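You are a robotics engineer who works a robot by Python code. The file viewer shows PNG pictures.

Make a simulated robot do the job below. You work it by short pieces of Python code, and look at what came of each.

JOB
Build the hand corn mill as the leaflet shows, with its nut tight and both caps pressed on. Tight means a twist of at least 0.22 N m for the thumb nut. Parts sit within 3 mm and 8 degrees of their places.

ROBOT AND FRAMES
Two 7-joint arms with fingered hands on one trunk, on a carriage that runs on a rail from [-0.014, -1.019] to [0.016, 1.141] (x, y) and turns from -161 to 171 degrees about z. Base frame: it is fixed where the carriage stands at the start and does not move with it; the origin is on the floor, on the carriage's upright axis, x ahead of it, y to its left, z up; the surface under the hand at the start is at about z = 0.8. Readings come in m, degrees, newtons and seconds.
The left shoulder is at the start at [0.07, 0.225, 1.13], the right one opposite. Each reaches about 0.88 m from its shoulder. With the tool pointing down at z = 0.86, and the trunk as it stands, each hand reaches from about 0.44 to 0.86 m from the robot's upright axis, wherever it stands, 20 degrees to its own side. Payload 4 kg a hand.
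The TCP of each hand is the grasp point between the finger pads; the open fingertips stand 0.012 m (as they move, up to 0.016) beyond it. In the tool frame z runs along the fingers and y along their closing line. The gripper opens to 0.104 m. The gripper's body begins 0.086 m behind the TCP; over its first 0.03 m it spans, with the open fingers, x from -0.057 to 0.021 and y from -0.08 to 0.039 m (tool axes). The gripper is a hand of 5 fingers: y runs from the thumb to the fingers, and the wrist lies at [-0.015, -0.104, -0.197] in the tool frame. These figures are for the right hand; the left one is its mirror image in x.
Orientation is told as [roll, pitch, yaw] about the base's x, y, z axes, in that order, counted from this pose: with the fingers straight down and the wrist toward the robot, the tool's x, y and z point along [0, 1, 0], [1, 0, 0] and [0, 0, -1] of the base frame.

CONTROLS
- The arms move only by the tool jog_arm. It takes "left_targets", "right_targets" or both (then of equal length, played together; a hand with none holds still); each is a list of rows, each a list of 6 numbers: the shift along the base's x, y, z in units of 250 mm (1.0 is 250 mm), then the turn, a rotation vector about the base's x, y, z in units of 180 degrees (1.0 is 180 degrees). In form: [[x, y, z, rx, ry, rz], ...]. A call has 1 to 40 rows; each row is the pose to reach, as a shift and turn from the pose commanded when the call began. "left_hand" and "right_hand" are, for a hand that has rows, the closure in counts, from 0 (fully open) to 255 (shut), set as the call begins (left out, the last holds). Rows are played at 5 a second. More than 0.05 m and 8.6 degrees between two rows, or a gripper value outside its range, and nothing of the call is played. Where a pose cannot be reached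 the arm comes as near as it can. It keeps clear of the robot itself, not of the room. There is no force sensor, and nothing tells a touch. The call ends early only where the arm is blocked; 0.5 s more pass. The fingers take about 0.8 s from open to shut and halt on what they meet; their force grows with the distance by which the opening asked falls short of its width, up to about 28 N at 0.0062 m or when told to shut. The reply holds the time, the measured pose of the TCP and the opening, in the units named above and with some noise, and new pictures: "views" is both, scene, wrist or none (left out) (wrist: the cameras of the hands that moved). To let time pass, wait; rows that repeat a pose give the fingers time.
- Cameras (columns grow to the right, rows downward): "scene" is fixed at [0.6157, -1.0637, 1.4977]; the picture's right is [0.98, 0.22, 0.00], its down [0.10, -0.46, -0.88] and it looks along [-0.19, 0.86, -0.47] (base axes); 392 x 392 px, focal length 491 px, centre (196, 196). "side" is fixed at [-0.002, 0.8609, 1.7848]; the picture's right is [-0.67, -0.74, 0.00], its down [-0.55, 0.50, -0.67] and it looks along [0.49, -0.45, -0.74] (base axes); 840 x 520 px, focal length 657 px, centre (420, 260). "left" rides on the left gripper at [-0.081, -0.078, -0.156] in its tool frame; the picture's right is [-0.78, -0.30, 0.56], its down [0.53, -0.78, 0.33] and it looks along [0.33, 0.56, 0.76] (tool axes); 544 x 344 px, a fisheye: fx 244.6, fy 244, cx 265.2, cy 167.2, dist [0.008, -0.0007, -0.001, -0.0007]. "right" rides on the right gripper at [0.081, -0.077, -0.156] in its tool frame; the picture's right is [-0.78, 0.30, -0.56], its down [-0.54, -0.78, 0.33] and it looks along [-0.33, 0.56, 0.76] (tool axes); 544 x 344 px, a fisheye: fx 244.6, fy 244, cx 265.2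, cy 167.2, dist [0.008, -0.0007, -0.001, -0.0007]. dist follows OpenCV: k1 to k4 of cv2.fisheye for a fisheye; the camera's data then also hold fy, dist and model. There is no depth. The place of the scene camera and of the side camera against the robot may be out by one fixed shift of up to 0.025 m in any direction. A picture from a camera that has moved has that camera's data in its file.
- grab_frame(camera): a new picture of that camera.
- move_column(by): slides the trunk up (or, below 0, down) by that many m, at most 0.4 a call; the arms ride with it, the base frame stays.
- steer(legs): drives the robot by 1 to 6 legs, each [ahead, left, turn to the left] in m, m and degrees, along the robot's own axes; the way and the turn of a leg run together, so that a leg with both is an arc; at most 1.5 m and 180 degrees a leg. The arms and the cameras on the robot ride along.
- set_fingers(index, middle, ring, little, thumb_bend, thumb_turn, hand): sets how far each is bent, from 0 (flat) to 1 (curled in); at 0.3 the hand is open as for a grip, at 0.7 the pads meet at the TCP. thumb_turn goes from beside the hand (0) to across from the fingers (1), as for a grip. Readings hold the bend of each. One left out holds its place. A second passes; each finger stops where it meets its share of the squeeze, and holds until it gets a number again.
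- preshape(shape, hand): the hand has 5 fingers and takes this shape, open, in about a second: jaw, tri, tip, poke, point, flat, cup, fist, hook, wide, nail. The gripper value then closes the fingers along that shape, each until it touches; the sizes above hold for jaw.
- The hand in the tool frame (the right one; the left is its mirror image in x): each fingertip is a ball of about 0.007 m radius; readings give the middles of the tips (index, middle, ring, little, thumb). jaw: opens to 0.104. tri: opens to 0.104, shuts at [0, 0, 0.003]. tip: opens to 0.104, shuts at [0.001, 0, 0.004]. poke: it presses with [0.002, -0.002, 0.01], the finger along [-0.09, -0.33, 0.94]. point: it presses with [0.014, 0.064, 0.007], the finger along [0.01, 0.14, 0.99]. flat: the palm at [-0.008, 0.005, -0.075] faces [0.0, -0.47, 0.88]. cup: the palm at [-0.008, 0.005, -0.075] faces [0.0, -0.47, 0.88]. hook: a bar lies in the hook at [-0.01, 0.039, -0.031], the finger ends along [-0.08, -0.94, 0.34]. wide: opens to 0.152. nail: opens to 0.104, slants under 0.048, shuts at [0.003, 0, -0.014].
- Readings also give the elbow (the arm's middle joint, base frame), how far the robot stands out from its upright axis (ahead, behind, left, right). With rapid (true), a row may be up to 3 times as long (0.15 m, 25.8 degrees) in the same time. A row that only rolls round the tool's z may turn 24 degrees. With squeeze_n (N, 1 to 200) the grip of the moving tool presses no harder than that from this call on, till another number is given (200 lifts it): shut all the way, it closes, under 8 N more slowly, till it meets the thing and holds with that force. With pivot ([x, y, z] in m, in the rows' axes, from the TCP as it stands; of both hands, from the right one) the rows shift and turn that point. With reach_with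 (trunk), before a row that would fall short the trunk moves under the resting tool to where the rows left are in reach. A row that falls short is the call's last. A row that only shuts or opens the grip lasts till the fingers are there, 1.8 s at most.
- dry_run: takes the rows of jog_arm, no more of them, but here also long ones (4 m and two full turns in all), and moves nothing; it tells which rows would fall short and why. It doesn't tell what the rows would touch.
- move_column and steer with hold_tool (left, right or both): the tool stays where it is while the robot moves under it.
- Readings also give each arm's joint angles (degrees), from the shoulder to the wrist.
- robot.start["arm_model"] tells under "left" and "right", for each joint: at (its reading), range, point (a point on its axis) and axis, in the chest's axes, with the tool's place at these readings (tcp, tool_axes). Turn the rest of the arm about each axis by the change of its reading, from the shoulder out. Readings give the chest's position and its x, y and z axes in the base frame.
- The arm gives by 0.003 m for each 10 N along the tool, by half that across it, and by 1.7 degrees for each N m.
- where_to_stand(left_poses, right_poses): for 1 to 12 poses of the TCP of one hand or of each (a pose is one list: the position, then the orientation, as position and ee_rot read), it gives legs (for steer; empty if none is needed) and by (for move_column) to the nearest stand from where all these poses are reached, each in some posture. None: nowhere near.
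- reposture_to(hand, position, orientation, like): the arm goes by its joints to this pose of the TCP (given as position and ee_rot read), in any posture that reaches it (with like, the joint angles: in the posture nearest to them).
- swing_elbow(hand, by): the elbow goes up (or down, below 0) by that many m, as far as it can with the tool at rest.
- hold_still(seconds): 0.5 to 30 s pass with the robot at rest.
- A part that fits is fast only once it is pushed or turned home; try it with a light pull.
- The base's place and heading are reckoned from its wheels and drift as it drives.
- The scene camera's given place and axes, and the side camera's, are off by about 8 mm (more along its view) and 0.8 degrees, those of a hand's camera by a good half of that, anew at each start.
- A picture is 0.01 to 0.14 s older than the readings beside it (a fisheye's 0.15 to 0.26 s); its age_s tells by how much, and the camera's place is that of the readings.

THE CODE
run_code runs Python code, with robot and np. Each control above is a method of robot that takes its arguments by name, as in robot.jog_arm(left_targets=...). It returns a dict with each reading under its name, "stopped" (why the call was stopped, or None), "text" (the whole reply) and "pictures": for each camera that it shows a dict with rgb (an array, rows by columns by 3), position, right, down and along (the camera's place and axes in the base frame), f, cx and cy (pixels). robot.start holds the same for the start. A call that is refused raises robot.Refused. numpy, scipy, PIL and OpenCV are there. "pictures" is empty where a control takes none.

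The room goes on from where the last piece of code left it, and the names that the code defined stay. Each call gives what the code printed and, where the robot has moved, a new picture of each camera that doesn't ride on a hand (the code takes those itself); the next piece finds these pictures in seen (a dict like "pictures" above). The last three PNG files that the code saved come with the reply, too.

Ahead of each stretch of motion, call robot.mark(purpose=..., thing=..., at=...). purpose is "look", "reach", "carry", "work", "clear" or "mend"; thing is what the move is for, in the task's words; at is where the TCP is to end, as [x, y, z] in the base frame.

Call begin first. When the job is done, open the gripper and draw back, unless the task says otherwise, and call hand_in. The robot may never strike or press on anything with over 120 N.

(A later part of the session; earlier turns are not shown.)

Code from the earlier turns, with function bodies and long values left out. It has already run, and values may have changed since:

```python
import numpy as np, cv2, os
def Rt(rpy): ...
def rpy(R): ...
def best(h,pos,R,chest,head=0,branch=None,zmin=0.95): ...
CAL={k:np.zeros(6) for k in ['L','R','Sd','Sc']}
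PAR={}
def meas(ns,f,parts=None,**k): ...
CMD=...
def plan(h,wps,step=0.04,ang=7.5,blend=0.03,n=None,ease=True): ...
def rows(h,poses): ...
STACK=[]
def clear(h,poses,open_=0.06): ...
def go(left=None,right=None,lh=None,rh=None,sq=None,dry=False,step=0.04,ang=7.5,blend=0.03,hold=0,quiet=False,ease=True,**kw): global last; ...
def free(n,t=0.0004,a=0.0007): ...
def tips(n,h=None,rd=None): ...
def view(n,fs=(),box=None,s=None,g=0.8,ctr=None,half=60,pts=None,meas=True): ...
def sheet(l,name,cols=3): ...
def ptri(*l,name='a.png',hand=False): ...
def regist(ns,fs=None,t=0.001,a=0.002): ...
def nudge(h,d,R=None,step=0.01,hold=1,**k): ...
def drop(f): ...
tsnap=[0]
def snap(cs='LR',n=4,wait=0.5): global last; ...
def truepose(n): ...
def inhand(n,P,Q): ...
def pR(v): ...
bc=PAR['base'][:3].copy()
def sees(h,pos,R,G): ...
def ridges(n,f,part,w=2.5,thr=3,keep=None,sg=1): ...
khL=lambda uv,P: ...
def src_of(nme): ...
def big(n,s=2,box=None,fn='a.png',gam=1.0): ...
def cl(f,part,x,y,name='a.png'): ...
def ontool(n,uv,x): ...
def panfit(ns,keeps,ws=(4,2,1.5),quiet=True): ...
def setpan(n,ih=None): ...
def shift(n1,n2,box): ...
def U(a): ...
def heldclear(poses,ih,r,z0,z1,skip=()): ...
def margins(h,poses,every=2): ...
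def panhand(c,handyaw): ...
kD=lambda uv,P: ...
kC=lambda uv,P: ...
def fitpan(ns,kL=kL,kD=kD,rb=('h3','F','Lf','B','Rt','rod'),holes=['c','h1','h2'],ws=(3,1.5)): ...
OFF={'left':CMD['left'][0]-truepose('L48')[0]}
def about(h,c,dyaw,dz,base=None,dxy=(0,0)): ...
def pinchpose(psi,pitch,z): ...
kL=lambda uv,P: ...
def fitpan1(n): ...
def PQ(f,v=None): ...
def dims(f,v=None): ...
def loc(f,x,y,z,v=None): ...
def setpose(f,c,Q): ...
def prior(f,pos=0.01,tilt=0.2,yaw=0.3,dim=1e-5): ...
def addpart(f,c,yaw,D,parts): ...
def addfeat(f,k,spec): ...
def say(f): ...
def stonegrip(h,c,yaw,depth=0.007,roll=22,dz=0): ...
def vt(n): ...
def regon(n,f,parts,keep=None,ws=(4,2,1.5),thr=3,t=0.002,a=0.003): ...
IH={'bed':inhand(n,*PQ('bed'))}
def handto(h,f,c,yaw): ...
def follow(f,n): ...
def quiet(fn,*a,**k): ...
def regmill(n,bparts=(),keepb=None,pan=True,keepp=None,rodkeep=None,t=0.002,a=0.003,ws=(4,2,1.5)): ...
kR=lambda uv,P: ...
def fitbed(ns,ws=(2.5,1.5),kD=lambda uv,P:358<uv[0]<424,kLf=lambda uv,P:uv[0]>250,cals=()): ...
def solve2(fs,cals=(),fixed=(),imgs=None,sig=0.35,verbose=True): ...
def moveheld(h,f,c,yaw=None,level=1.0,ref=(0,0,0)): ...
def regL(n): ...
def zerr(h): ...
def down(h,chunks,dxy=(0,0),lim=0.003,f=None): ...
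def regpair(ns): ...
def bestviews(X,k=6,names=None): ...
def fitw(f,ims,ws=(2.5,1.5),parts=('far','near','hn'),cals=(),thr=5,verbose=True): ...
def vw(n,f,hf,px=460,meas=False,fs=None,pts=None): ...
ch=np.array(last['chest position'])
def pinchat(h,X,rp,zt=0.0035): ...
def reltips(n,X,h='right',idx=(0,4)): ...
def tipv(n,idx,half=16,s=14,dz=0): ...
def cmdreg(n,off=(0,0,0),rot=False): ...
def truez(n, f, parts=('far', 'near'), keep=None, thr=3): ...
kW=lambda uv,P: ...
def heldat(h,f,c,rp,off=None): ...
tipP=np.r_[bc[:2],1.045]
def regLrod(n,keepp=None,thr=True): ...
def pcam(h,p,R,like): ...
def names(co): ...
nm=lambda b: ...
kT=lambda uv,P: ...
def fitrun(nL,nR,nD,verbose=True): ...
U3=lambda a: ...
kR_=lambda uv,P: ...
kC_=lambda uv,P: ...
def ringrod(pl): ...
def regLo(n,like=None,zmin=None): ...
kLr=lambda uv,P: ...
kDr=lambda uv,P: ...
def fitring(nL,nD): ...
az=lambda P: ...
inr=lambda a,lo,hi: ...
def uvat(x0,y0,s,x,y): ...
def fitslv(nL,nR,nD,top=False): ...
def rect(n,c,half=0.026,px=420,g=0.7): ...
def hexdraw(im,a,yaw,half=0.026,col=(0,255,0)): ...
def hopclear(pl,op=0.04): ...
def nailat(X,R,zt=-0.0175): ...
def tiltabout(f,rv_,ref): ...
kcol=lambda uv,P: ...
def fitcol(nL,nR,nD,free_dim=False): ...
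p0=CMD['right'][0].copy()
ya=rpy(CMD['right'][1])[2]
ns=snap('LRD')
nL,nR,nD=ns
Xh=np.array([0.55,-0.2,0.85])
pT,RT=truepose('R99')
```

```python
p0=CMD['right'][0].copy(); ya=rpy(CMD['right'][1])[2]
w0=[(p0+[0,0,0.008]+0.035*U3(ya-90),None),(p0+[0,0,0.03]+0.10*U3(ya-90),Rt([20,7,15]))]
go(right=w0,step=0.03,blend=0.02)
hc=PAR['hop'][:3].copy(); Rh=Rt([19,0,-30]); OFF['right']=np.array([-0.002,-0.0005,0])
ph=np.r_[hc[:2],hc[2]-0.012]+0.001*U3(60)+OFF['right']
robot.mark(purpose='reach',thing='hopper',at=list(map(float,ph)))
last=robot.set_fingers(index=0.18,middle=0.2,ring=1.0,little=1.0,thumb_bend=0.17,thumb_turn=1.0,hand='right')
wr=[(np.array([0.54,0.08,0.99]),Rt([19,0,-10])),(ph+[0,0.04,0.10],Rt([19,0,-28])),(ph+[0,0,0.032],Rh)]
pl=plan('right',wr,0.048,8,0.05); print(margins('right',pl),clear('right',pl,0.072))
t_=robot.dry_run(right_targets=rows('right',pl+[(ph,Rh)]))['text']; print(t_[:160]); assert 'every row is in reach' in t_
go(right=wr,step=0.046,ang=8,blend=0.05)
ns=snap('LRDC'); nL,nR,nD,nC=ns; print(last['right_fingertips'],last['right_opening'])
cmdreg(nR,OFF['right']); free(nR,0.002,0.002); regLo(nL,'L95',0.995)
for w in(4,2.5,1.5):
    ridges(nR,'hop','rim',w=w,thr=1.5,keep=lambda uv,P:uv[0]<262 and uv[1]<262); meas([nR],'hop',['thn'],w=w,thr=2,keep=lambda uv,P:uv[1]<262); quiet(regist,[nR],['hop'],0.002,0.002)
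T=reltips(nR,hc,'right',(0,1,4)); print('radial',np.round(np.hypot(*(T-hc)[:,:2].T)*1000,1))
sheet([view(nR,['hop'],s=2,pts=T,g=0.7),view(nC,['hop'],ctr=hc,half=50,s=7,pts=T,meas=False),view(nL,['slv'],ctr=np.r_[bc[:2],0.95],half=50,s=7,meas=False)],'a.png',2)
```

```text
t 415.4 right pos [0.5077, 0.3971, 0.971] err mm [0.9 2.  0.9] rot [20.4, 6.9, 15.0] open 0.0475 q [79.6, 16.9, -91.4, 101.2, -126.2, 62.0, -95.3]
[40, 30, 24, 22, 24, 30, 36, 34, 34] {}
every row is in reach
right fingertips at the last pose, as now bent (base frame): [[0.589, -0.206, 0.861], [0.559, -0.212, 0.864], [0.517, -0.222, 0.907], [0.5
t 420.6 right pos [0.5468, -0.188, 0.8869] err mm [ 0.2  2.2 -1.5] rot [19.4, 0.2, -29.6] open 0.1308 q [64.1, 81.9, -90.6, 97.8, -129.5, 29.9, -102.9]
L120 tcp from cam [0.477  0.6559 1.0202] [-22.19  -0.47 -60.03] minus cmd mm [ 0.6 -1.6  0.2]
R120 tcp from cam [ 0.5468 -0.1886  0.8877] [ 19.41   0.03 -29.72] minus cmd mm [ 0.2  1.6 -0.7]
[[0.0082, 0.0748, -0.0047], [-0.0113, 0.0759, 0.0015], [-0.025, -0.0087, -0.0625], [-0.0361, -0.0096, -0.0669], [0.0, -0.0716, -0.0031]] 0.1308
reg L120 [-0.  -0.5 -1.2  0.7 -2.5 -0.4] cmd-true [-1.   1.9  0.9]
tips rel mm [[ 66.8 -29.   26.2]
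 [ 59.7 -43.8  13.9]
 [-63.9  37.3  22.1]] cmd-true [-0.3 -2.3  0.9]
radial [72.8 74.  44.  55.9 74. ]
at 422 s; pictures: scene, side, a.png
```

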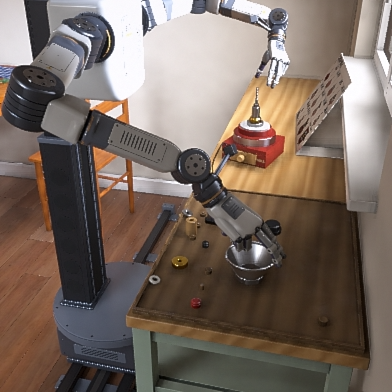

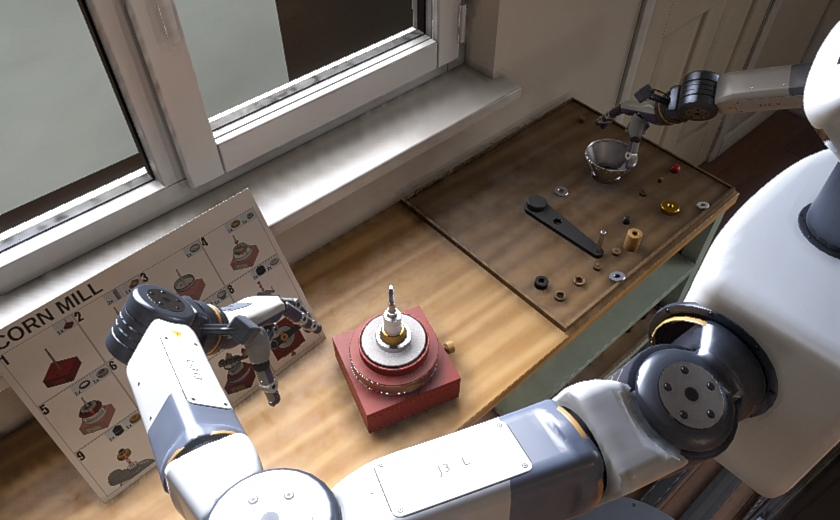

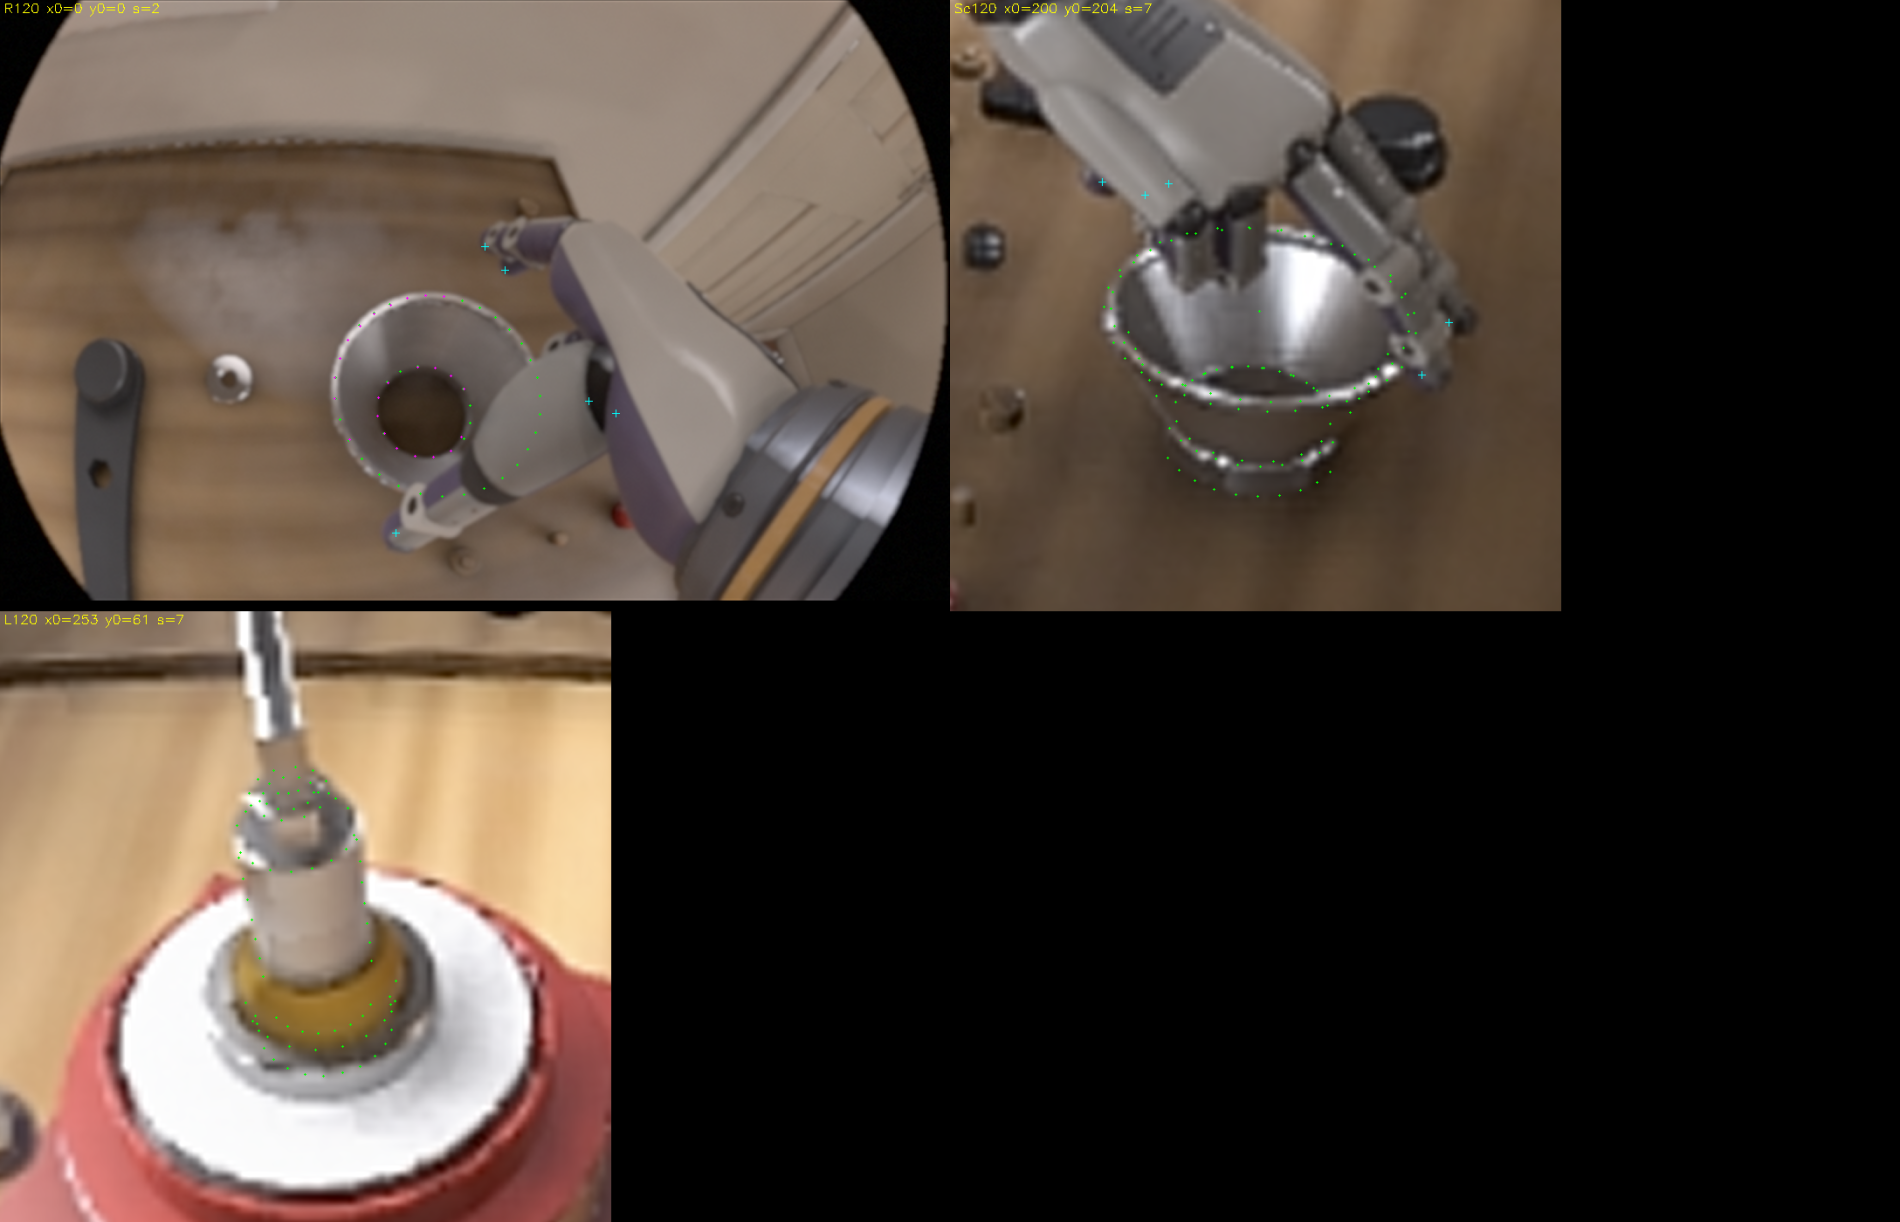

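```python
ihp=truepose(nR)
d_=-0.0015*U3(-30)
go(right=[(CMD['right'][0]+d_+[0,0,-0.032],None)],step=0.01,sq=9)
pT=ihp[0]+d_+[0,0,-0.032]; IH['hop']=((hc-pT)@ihp[1],ihp[1].T)
last=robot.set_fingers(index=0.45,middle=0.45,thumb_bend=0.45,hand='right')
print(last['right_fingertips'],last['right_opening'],last['right_bend'],last['right_position'])
robot.mark(purpose='carry',thing='hopper',at=[float(bc[0]),float(bc[1]),0.961])
nudge('right',[0,0,0.02],step=0.007,hold=1)
ns=snap('RDC'); nR,nD,nC=ns
print(last['right_fingertips'],last['right_opening'],last['right_bend'])
cmdreg(nR,(-0.0003,-0.0023,0.0009)); follow('hop',nR); T=tips(nR)
sheet([view(nR,['hop'],box=(140,110,330,335),s=3,pts=T,g=0.7,meas=False),view(nC,['hop'],ctr=hc,half=45,s=7,pts=T,meas=False,g=0.7),view(nD,['hop'],ctr=hc,half=45,s=7,meas=False,g=0.7)],'a.png',3)
```

```text
t 425.4 right pos [0.5443, -0.1875, 0.8572] err mm [-1.   1.9  0.8] rot [19.4, 0.1, -29.8] open 0.1276 q [60.4, 79.3, -91.8, 94.9, -136.2, 26.2, -96.6]
[[0.0074, 0.0599, 0.0025], [-0.011, 0.0575, 0.0068], [-0.025, -0.0087, -0.0625], [-0.0361, -0.0096, -0.0669], [-0.0058, -0.066, -0.0008]] 0.112 [0.29, 0.31, 1.0, 1.0, 0.26, 0.99] [0.5453, -0.1856, 0.8583]
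t 428.0 right pos [0.5445, -0.1878, 0.8753] err mm [-0.8  1.6 -1.1] rot [19.4, 0.1, -29.8] open 0.1073 q [62.2, 81.0, -91.0, 96.9, -132.8, 28.2, -99.9]
R121 tcp from cam [ 0.5438 -0.1883  0.8755] [ 19.34   0.11 -29.71] minus cmd mm [-1.5  1.2 -0.9]
[[0.0068, 0.0559, 0.0032], [-0.0112, 0.0461, 0.0053], [-0.025, -0.0087, -0.0625], [-0.0361, -0.0096, -0.0669], [-0.0028, -0.0659, -0.001]] 0.1072 [0.32, 0.39, 1.0, 1.0, 0.29, 0.99]
at 429 s; pictures: scene, side, a.png
```

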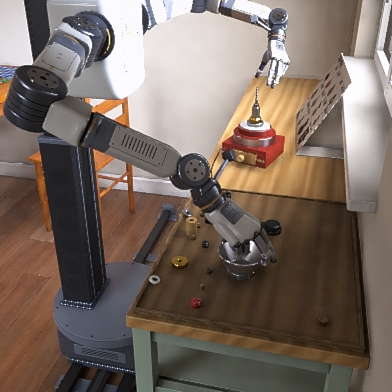

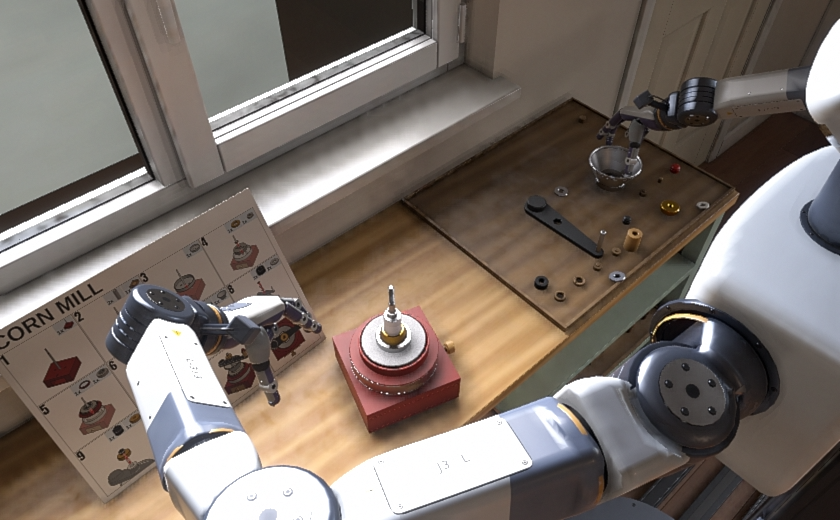

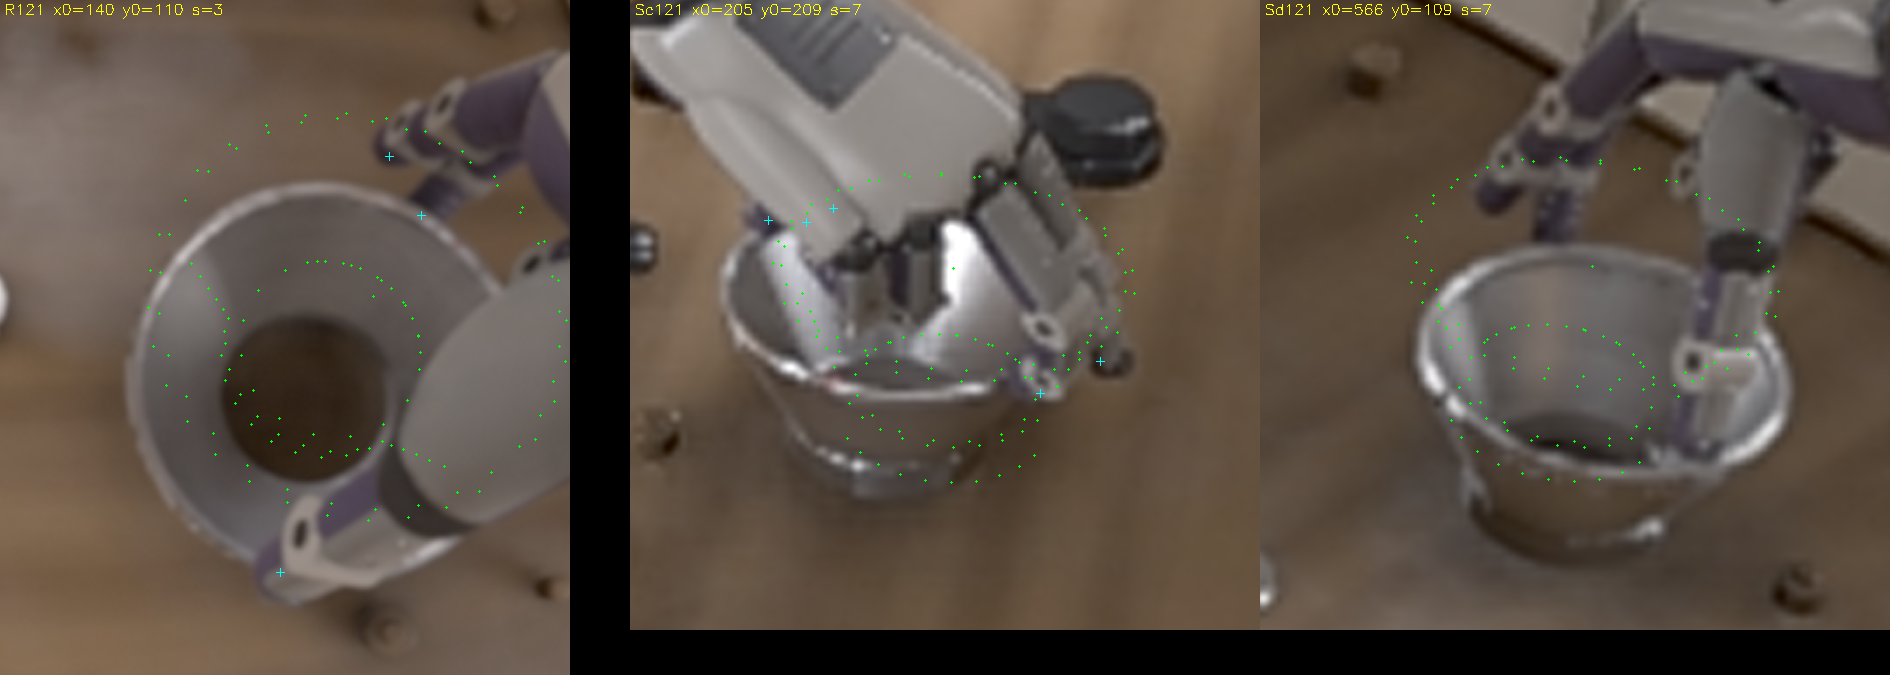

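```python
last=robot.hold_still(seconds=0.5); tsnap[0]=last['time']
ns=snap('RDC'); nR,nD,nC=ns
print(last['right_fingertips'],last['right_opening'],last['right_bend'])
cmdreg(nR,(-0.0003,-0.0023,0.0009)); T=tips(nR); PAR['hop'][:6]=[0.533,-0.183,0.8684,0,0,0]
sheet([view(nR,['hop'],box=(140,110,330,335),s=3,pts=T,g=0.7,meas=False),view(nC,['hop'],ctr=hc,half=45,s=7,pts=T,meas=False,g=0.7),view(nD,['hop'],ctr=hc,half=45,s=7,meas=False,g=0.7,pts=T)],'a.png',3)
```

```text
R122 tcp from cam [ 0.5437 -0.1882  0.8755] [ 19.34   0.11 -29.71] minus cmd mm [-1.6  1.2 -0.9]
[[0.0068, 0.0559, 0.0032], [-0.0109, 0.0393, 0.0042], [-0.025, -0.0087, -0.0625], [-0.0361, -0.0096, -0.0669], [-0.0028, -0.0659, -0.001]] 0.1072 [0.32, 0.45, 1.0, 1.0, 0.29, 0.99]
at 432 s; pictures: scene, side, a.png
```

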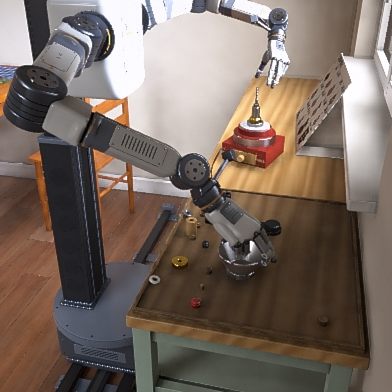

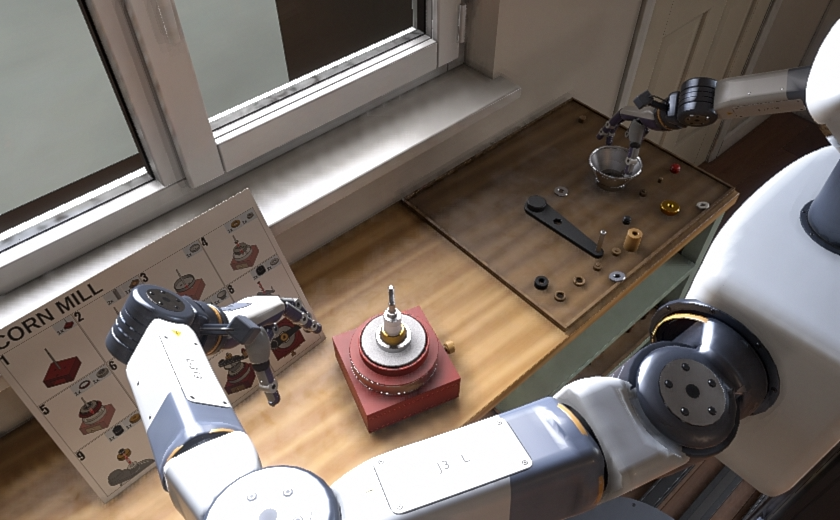

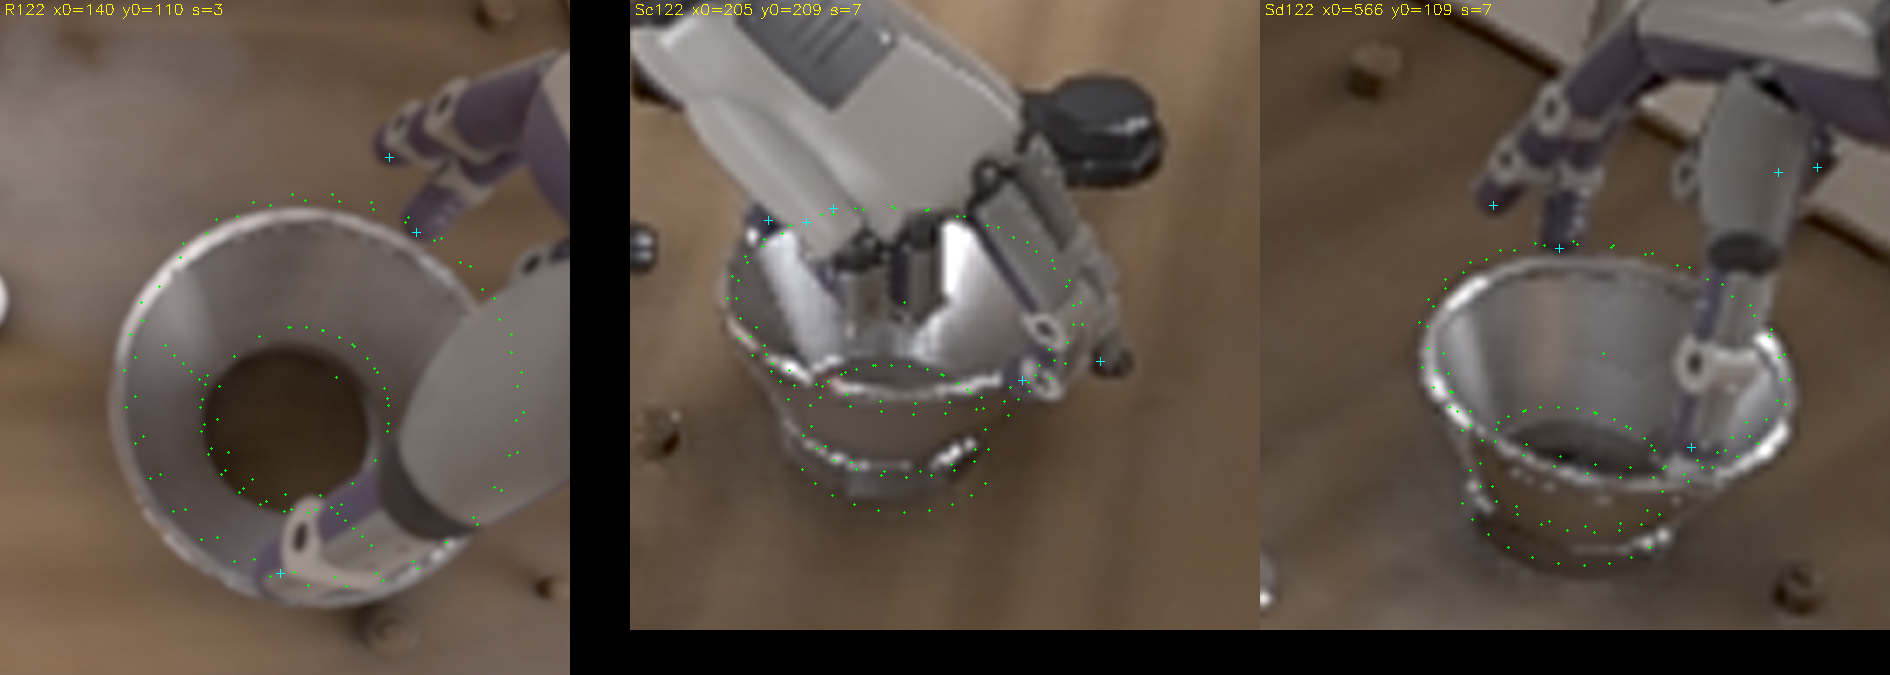

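```python
PAR['hop'][:2]+=[-0.004,0.005]; drop('hop'); prior('hop',[0.005,0.005,1e-4],1e-4,1e-4,1e-5)
for w in(4,2.5,1.5):
    ridges(nR,'hop','rim',w=w,thr=1.5,keep=lambda uv,P:uv[0]<275 and uv[1]<285); meas([nR],'hop',['thn'],w=w,thr=2,keep=lambda uv,P:uv[1]<262); quiet(solve2,['hop'])
say('hop'); hc=PAR['hop'][:3].copy(); OFF['right']=np.array([-0.0003,-0.0023,0.0005])
ph=np.r_[hc[:2],hc[2]-0.0145]+0.001*U3(60)-0.001*U3(-30)+OFF['right']
robot.mark(purpose='mend',thing='hopper',at=list(map(float,ph)))
last=robot.set_fingers(index=0.18,middle=0.2,thumb_bend=0.15,hand='right')
go(right=[(CMD['right'][0]+[0,0,0.006],None),(ph+[0,0,0.03],None)],step=0.007,blend=0.004,sq=200)
ns=snap('R'); nR=ns[0]; print(last['right_fingertips'],last['right_opening'])
cmdreg(nR,OFF['right']); free(nR,0.002,0.002)
for w in(4,2.5,1.5):
    ridges(nR,'hop','rim',w=w,thr=1.5,keep=lambda uv,P:uv[0]<262 and uv[1]<262); meas([nR],'hop',['thn'],w=w,thr=2,keep=lambda uv,P:uv[1]<262); quiet(regist,[nR],['hop'],0.002,0.002)
T=reltips(nR,hc,'right',(0,1,4)); print('radial',np.round(np.hypot(*(T-hc)[:,:2].T)*1000,1))
sheet([view(nR,['hop'],s=2,pts=T,g=0.7)],'a.png',2)
```

```text
hop c [ 0.5283 -0.1786  0.8684] from rod mm [  54.1 -666.9] axis deg [ 0. -0.] yaw -0.0 {'r': np.float64(52.9), 'ro': np.float64(55.4), 'H': np.float64(57.0), 'rn': np.float64(32.7), 'hn': np.float64(13.5), 'ri': np.float64(28.3), 'hi': np.float64(45.0)}
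t 435.3 right pos [0.529, -0.1785, 0.8841] err mm [ 1.3  1.  -0.3] rot [19.5, 0.1, -29.7] open 0.1323 q [61.5, 83.6, -90.4, 101.8, -136.0, 29.7, -96.4]
R123 tcp from cam [ 0.5263 -0.1795  0.8824] [ 19.33   0.13 -29.64] minus cmd mm [-1.4  0.  -2. ]
[[0.0083, 0.0745, -0.0063], [-0.0106, 0.0754, -0.0004], [-0.025, -0.0087, -0.0625], [-0.0361, -0.0096, -0.0669], [0.0008, -0.0723, -0.0037]] 0.1323
tips rel mm [[ 67.8 -31.8  22.4]
 [ 60.7 -46.   10.6]
 [-62.9  35.4  17.8]] cmd-true [-0.9 -1.   2.1]
radial [74.9 76.2 44.9 56.8 72.1]
at 436 s; pictures: scene, side, a.png
```

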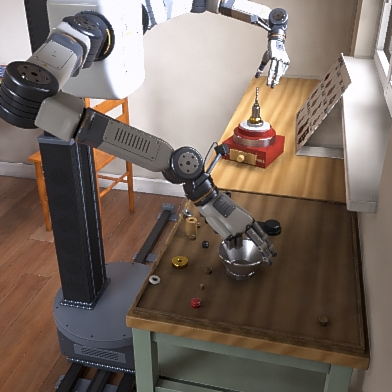

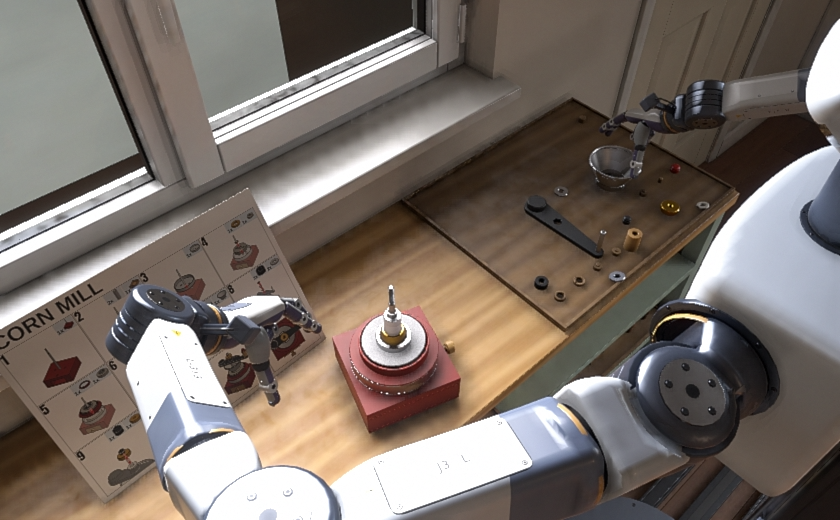

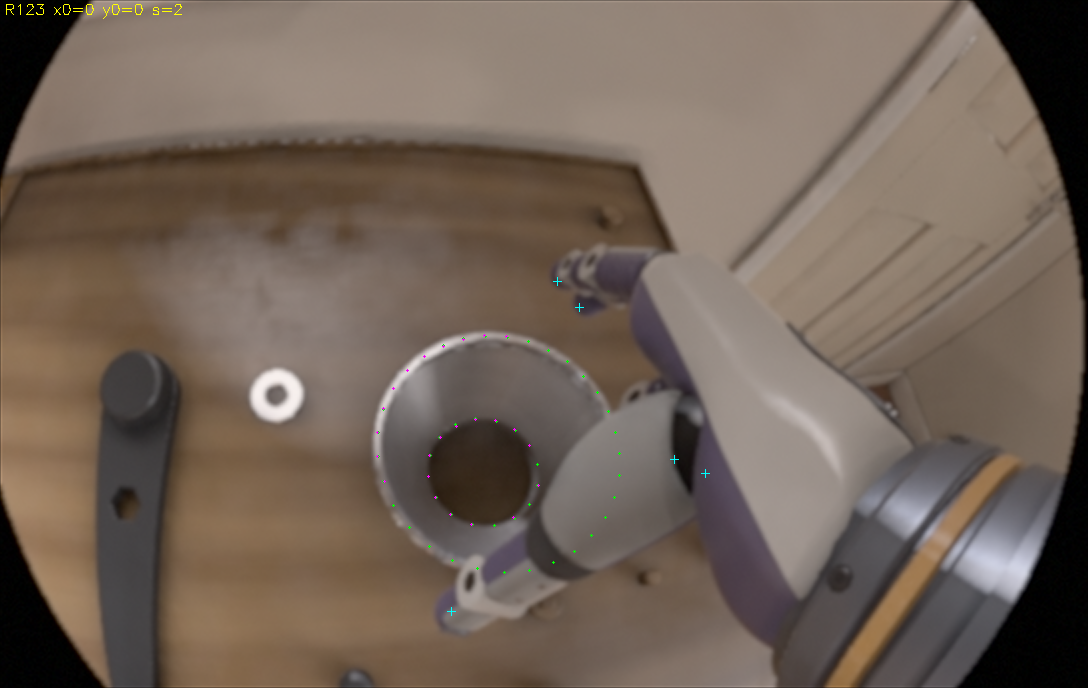

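```python
ihp=truepose(nR); d_=-0.0012*U3(-30)
go(right=[(CMD['right'][0]+d_+[0,0,-0.029],None)],step=0.01,sq=200)
pT=ihp[0]+d_+[0,0,-0.029]; IH['hop']=((hc-pT)@ihp[1],ihp[1].T)
last=robot.set_fingers(index=0.7,middle=0.7,thumb_bend=0.7,hand='right')
print(last['right_fingertips'],last['right_opening'],last['right_bend'],last['right_position'])
ns=snap('RDC',wait=0.7); nR,nD,nC=ns
print(last['right_fingertips'],last['right_opening'],last['right_bend'],last['right_position'])
cmdreg(nR,(-0.0009,-0.001,0.0015)); T=tips(nR)
sheet([view(nR,['hop'],box=(140,110,330,335),s=3,pts=T,g=0.7,meas=False),view(nC,['hop'],ctr=hc,half=45,s=7,pts=T,meas=False,g=0.7),view(nD,['hop'],ctr=hc,half=45,s=7,meas=False,g=0.7)],'a.png',3)
```

```text
t 439.0 right pos [0.5264, -0.1777, 0.8548] err mm [-0.2  1.2 -0.6] rot [19.4, 0.0, -29.6] open 0.1326 q [58.0, 81.3, -90.9, 99.2, -142.1, 27.0, -90.7]
[[0.0105, 0.0648, 0.0006], [-0.0142, 0.0551, 0.0061], [-0.025, -0.0087, -0.0625], [-0.0361, -0.0096, -0.0669], [-0.008, -0.0553, 0.0017]] 0.1054 [0.27, 0.33, 1.0, 1.0, 0.39, 1.0] [0.5249, -0.1758, 0.8567]
R124 tcp from cam [ 0.5251 -0.1754  0.8563] [ 19.59   0.43 -29.72] minus cmd mm [-1.5  3.5  0.9]
[[0.0115, 0.0651, -0.0004], [-0.0142, 0.0551, 0.0061], [-0.025, -0.0087, -0.0625], [-0.0361, -0.0096, -0.0669], [-0.0089, -0.0533, 0.0017]] 0.1052 [0.26, 0.32, 1.0, 1.0, 0.41, 1.0] [0.5252, -0.1756, 0.8577]
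at 442 s; pictures: scene, side, a.png
```

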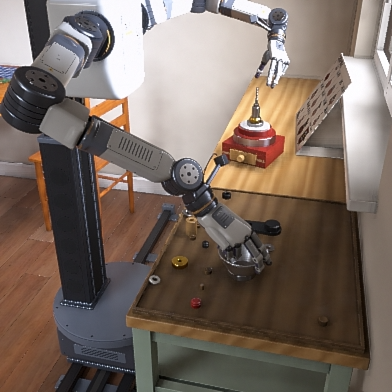

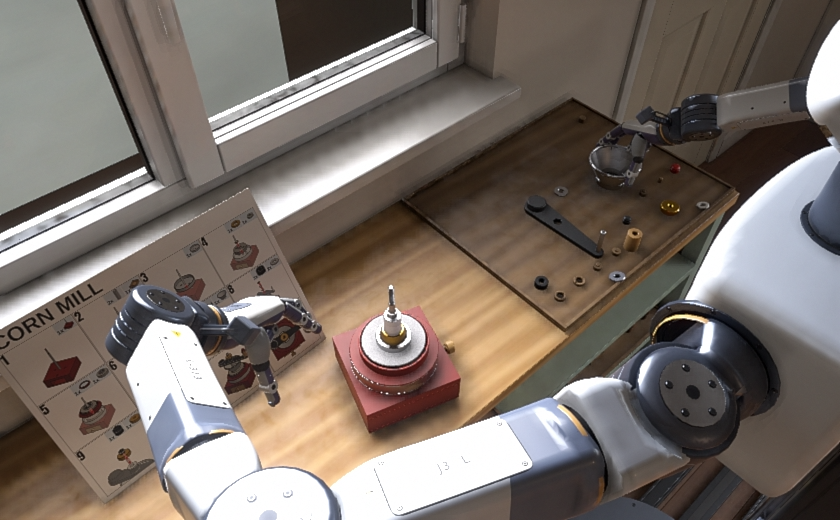

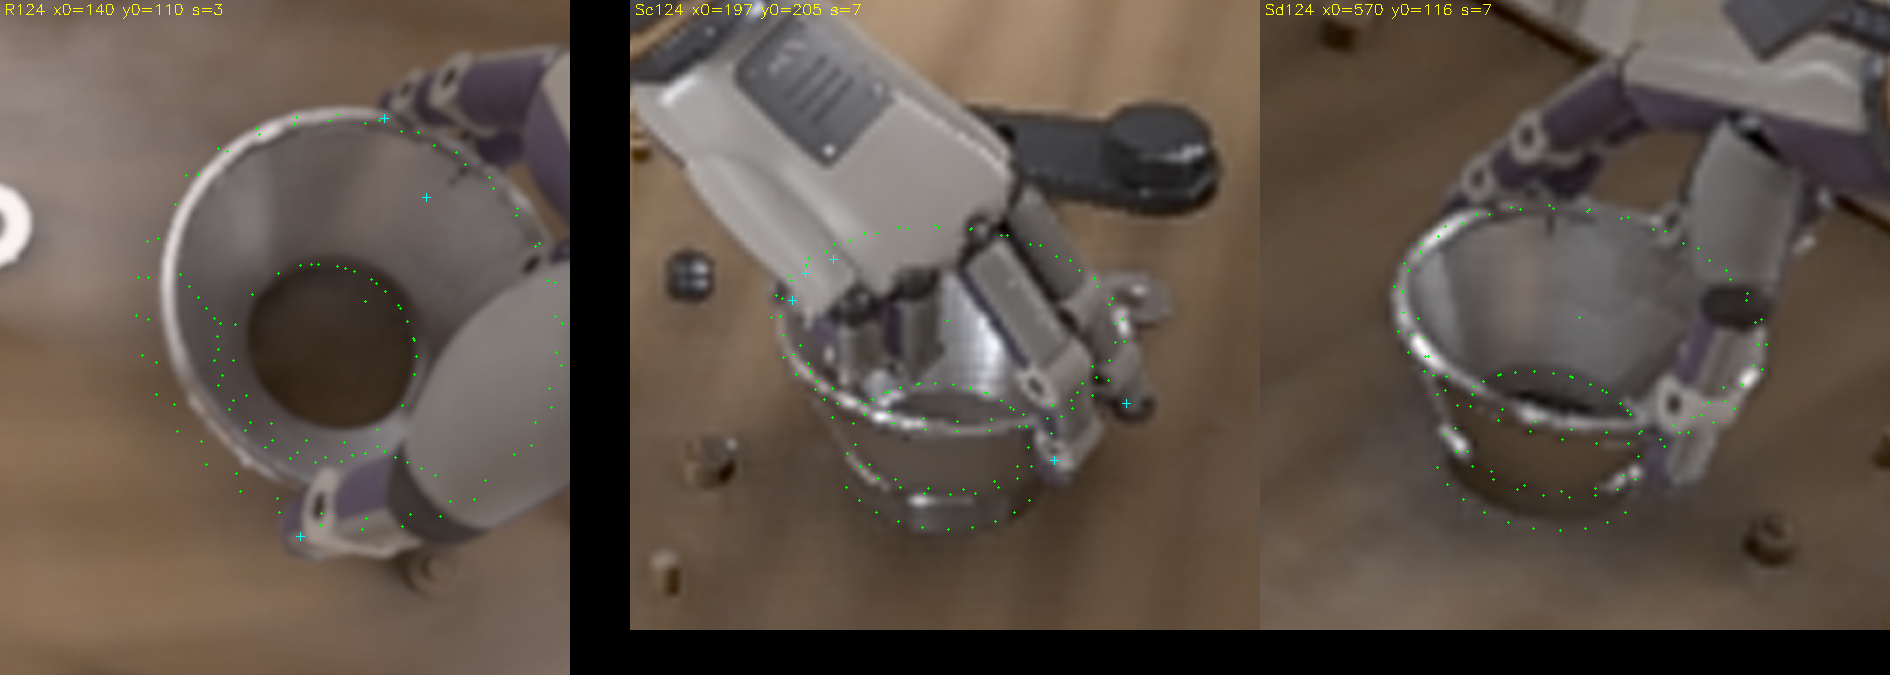

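```python
robot.mark(purpose='carry',thing='hopper',at=[float(bc[0]),float(bc[1]),0.961])
nudge('right',[0,0,0.013],step=0.004,hold=0)
ns=snap('RDC'); nR,nD,nC=ns
print(last['right_fingertips'],last['right_opening'],last['right_bend'],last['right_position'])
last=robot.hold_still(seconds=0.8); n2=snap('R',wait=0)
print(last['right_fingertips'],last['right_opening'],last['right_bend'],last['right_position'])
print(shift(nR,n2[0],(188,150,250,240)),shift('R124',nR,(188,150,250,240)))
cmdreg(nR,(-0.0009,-0.001,0.0015)); T=tips(nR); follow('hop',nR)
sheet([view(nR,['hop'],box=(140,110,330,335),s=3,pts=T,g=0.7,meas=False),view(nC,['hop'],ctr=hc,half=45,s=7,pts=T,meas=False,g=0.7),view(nD,['hop'],ctr=hc,half=45,s=7,meas=False,g=0.7)],'a.png',3)
```

```text
t 443.0 right pos [0.5257, -0.178, 0.868] err mm [-0.9  0.9 -0.4] rot [19.4, 0.2, -29.6] open 0.1047 q [59.2, 82.5, -90.4, 100.5, -139.3, 28.2, -93.4]
R125 tcp from cam [ 0.5261 -0.1785  0.8674] [ 19.46   0.11 -29.65] minus cmd mm [-0.5  0.4 -1. ]
[[0.0115, 0.0651, -0.0004], [-0.0154, 0.0555, 0.0059], [-0.025, -0.0087, -0.0625], [-0.0361, -0.0096, -0.0669], [-0.0089, -0.0533, 0.0017]] 0.1047 [0.26, 0.32, 1.0, 1.0, 0.41, 1.0] [0.5257, -0.178, 0.8679]
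R126 tcp from cam [ 0.5261 -0.1784  0.8673] [ 19.46   0.12 -29.64] minus cmd mm [-0.5  0.5 -1.1]
[[0.0115, 0.0651, -0.0004], [-0.0154, 0.0555, 0.0059], [-0.025, -0.0087, -0.0625], [-0.0361, -0.0096, -0.0669], [-0.0089, -0.0533, 0.0017]] 0.1047 [0.26, 0.32, 1.0, 1.0, 0.41, 1.0] [0.5257, -0.1778, 0.8677]
(array([ 0.  , -0.01]), 1.0) (array([0.08, 1.01]), 0.98)
at 445 s; pictures: scene, side, a.png
```

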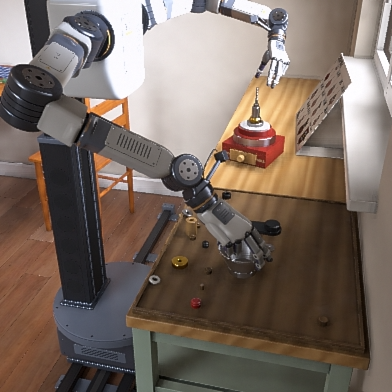

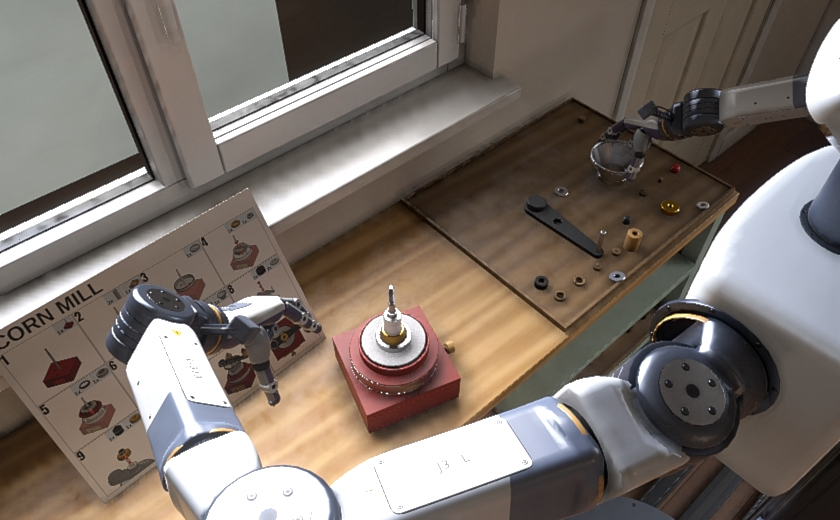

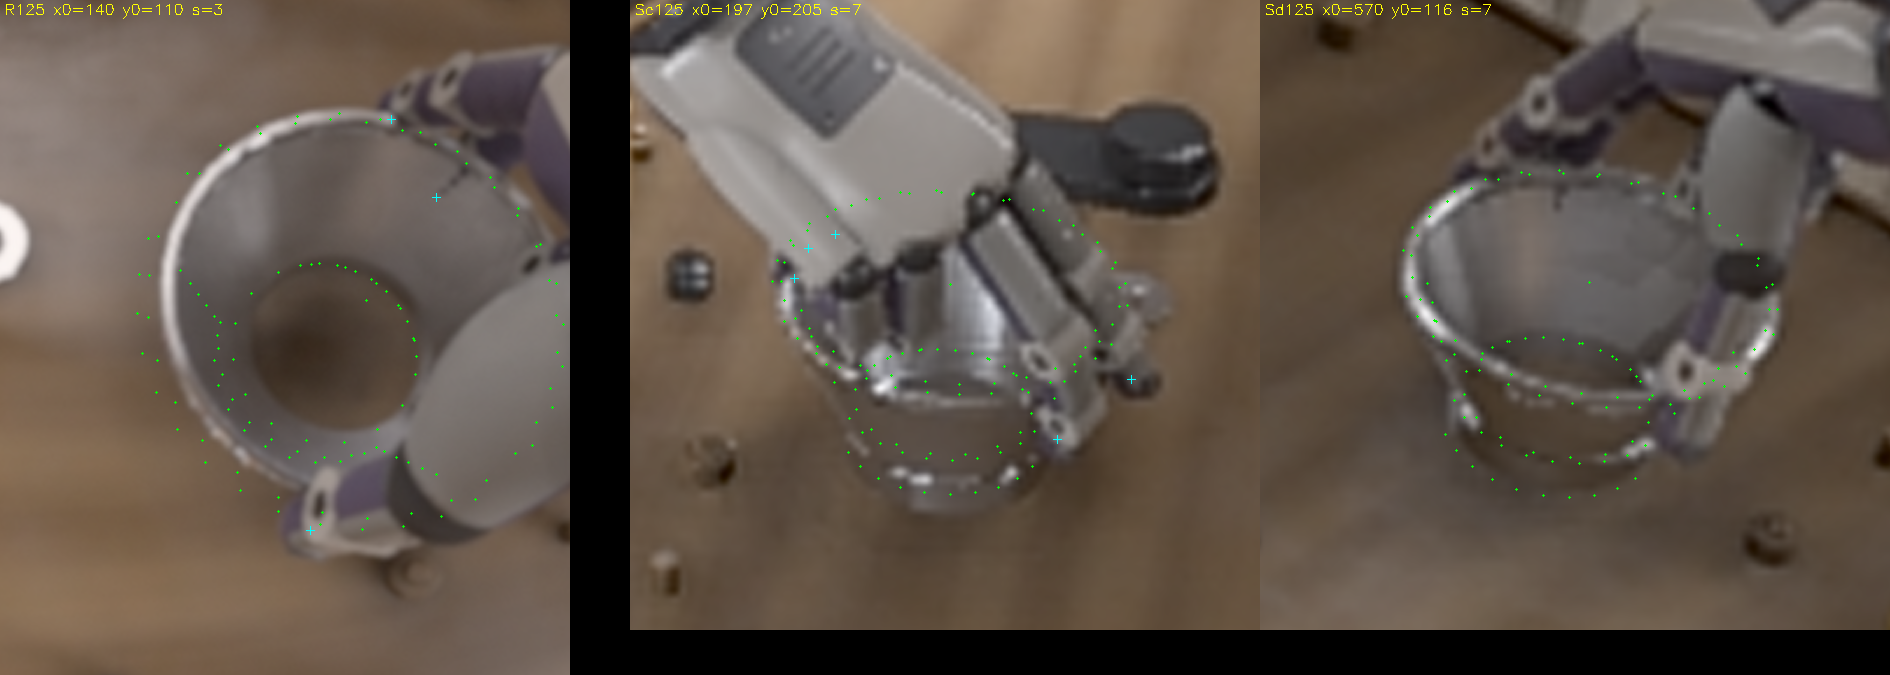

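```python
PAR['hop'][:3]+=-0.006*U3(60)+[0,0,-0.002]; drop('hop'); prior('hop',0.005,0.1,1e-4,1e-5); free(nR,0.001,0.002)
for w in(4,2.5,1.5):
    ridges(nR,'hop','rim',w=w,thr=1.5,keep=lambda uv,P:uv[0]<262 and uv[1]<268); meas([nR],'hop',['thn'],w=w,thr=2,keep=lambda uv,P:uv[0]<276 or uv[1]<235)
    ridges(nD,'hop','rim',w=min(w,2.5),thr=1.5,keep=lambda uv,P:uv[0]<622); ridges(nC,'hop','neck',w=min(w,2.5),thr=1.5)
    quiet(solve2,['hop'],[nR])
solve2(['hop'],[nR]); say('hop'); IH['hop']=inhand(nR,*PQ('hop')); print(IH['hop'][0])
OFF['right']=np.array([0.0004,-0.0028,0.0])
wS=handto('right','hop',np.r_[bc[:2],0.9731],55); print(wS[0],rpy(wS[1]),clear('right',[(wS[0]-OFF['right'],wS[1])],0.06))
print('rod tip in tool',(tipP-(wS[0]-OFF['right']))@wS[1])
sheet([view(nR,['hop'],box=(140,110,330,335),s=3,g=0.7),view(nC,['hop'],ctr=hc,half=45,s=7,g=0.7),view(nD,['hop'],ctr=hc,half=45,s=7,g=0.7)],'a.png',3)
```

```text
calR125 [ 0.4  0.2 -1.4  0.5  0.4  0.1] +- [0.5 0.4 0.6 1.9 1.9 2. ]
hop [ 531.  -184.   878.4  -25.3    7.    -0.5] +- [0.3 0.3 0.3 4.9 6.8 0.1]
{('R125', 'hop'): (22, 0.11), ('Sd125', 'hop'): (17, 0.23), ('Sc125', 'hop'): (10, 0.2)}
hop c [ 0.531  -0.184   0.8784] from rod mm [  56.8 -672.3] axis deg [0.4 1.4] yaw -0.0 {'r': np.float64(52.9), 'ro': np.float64(55.4), 'H': np.float64(57.0), 'rn': np.float64(32.7), 'hn': np.float64(13.5), 'ri': np.float64(28.3), 'hi': np.float64(45.0)}
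[ 0.0016  0.0067 -0.0126]
[0.4671 0.4854 0.9608] [20.9282  0.5174 25.3906] {'rod': (0.006, 0, 12), 'stack1': (0.035, 0, 18), 'stack2': (0.029, 0, 18), 'stack3': (0.031, 0, 18), 'stack4': (0.029, 0, 16), 'stack5': (0.029, 0, 13)}
rod tip in tool [ 0.0272  0.0061 -0.0798]
at 445 s; pictures: a.png
```

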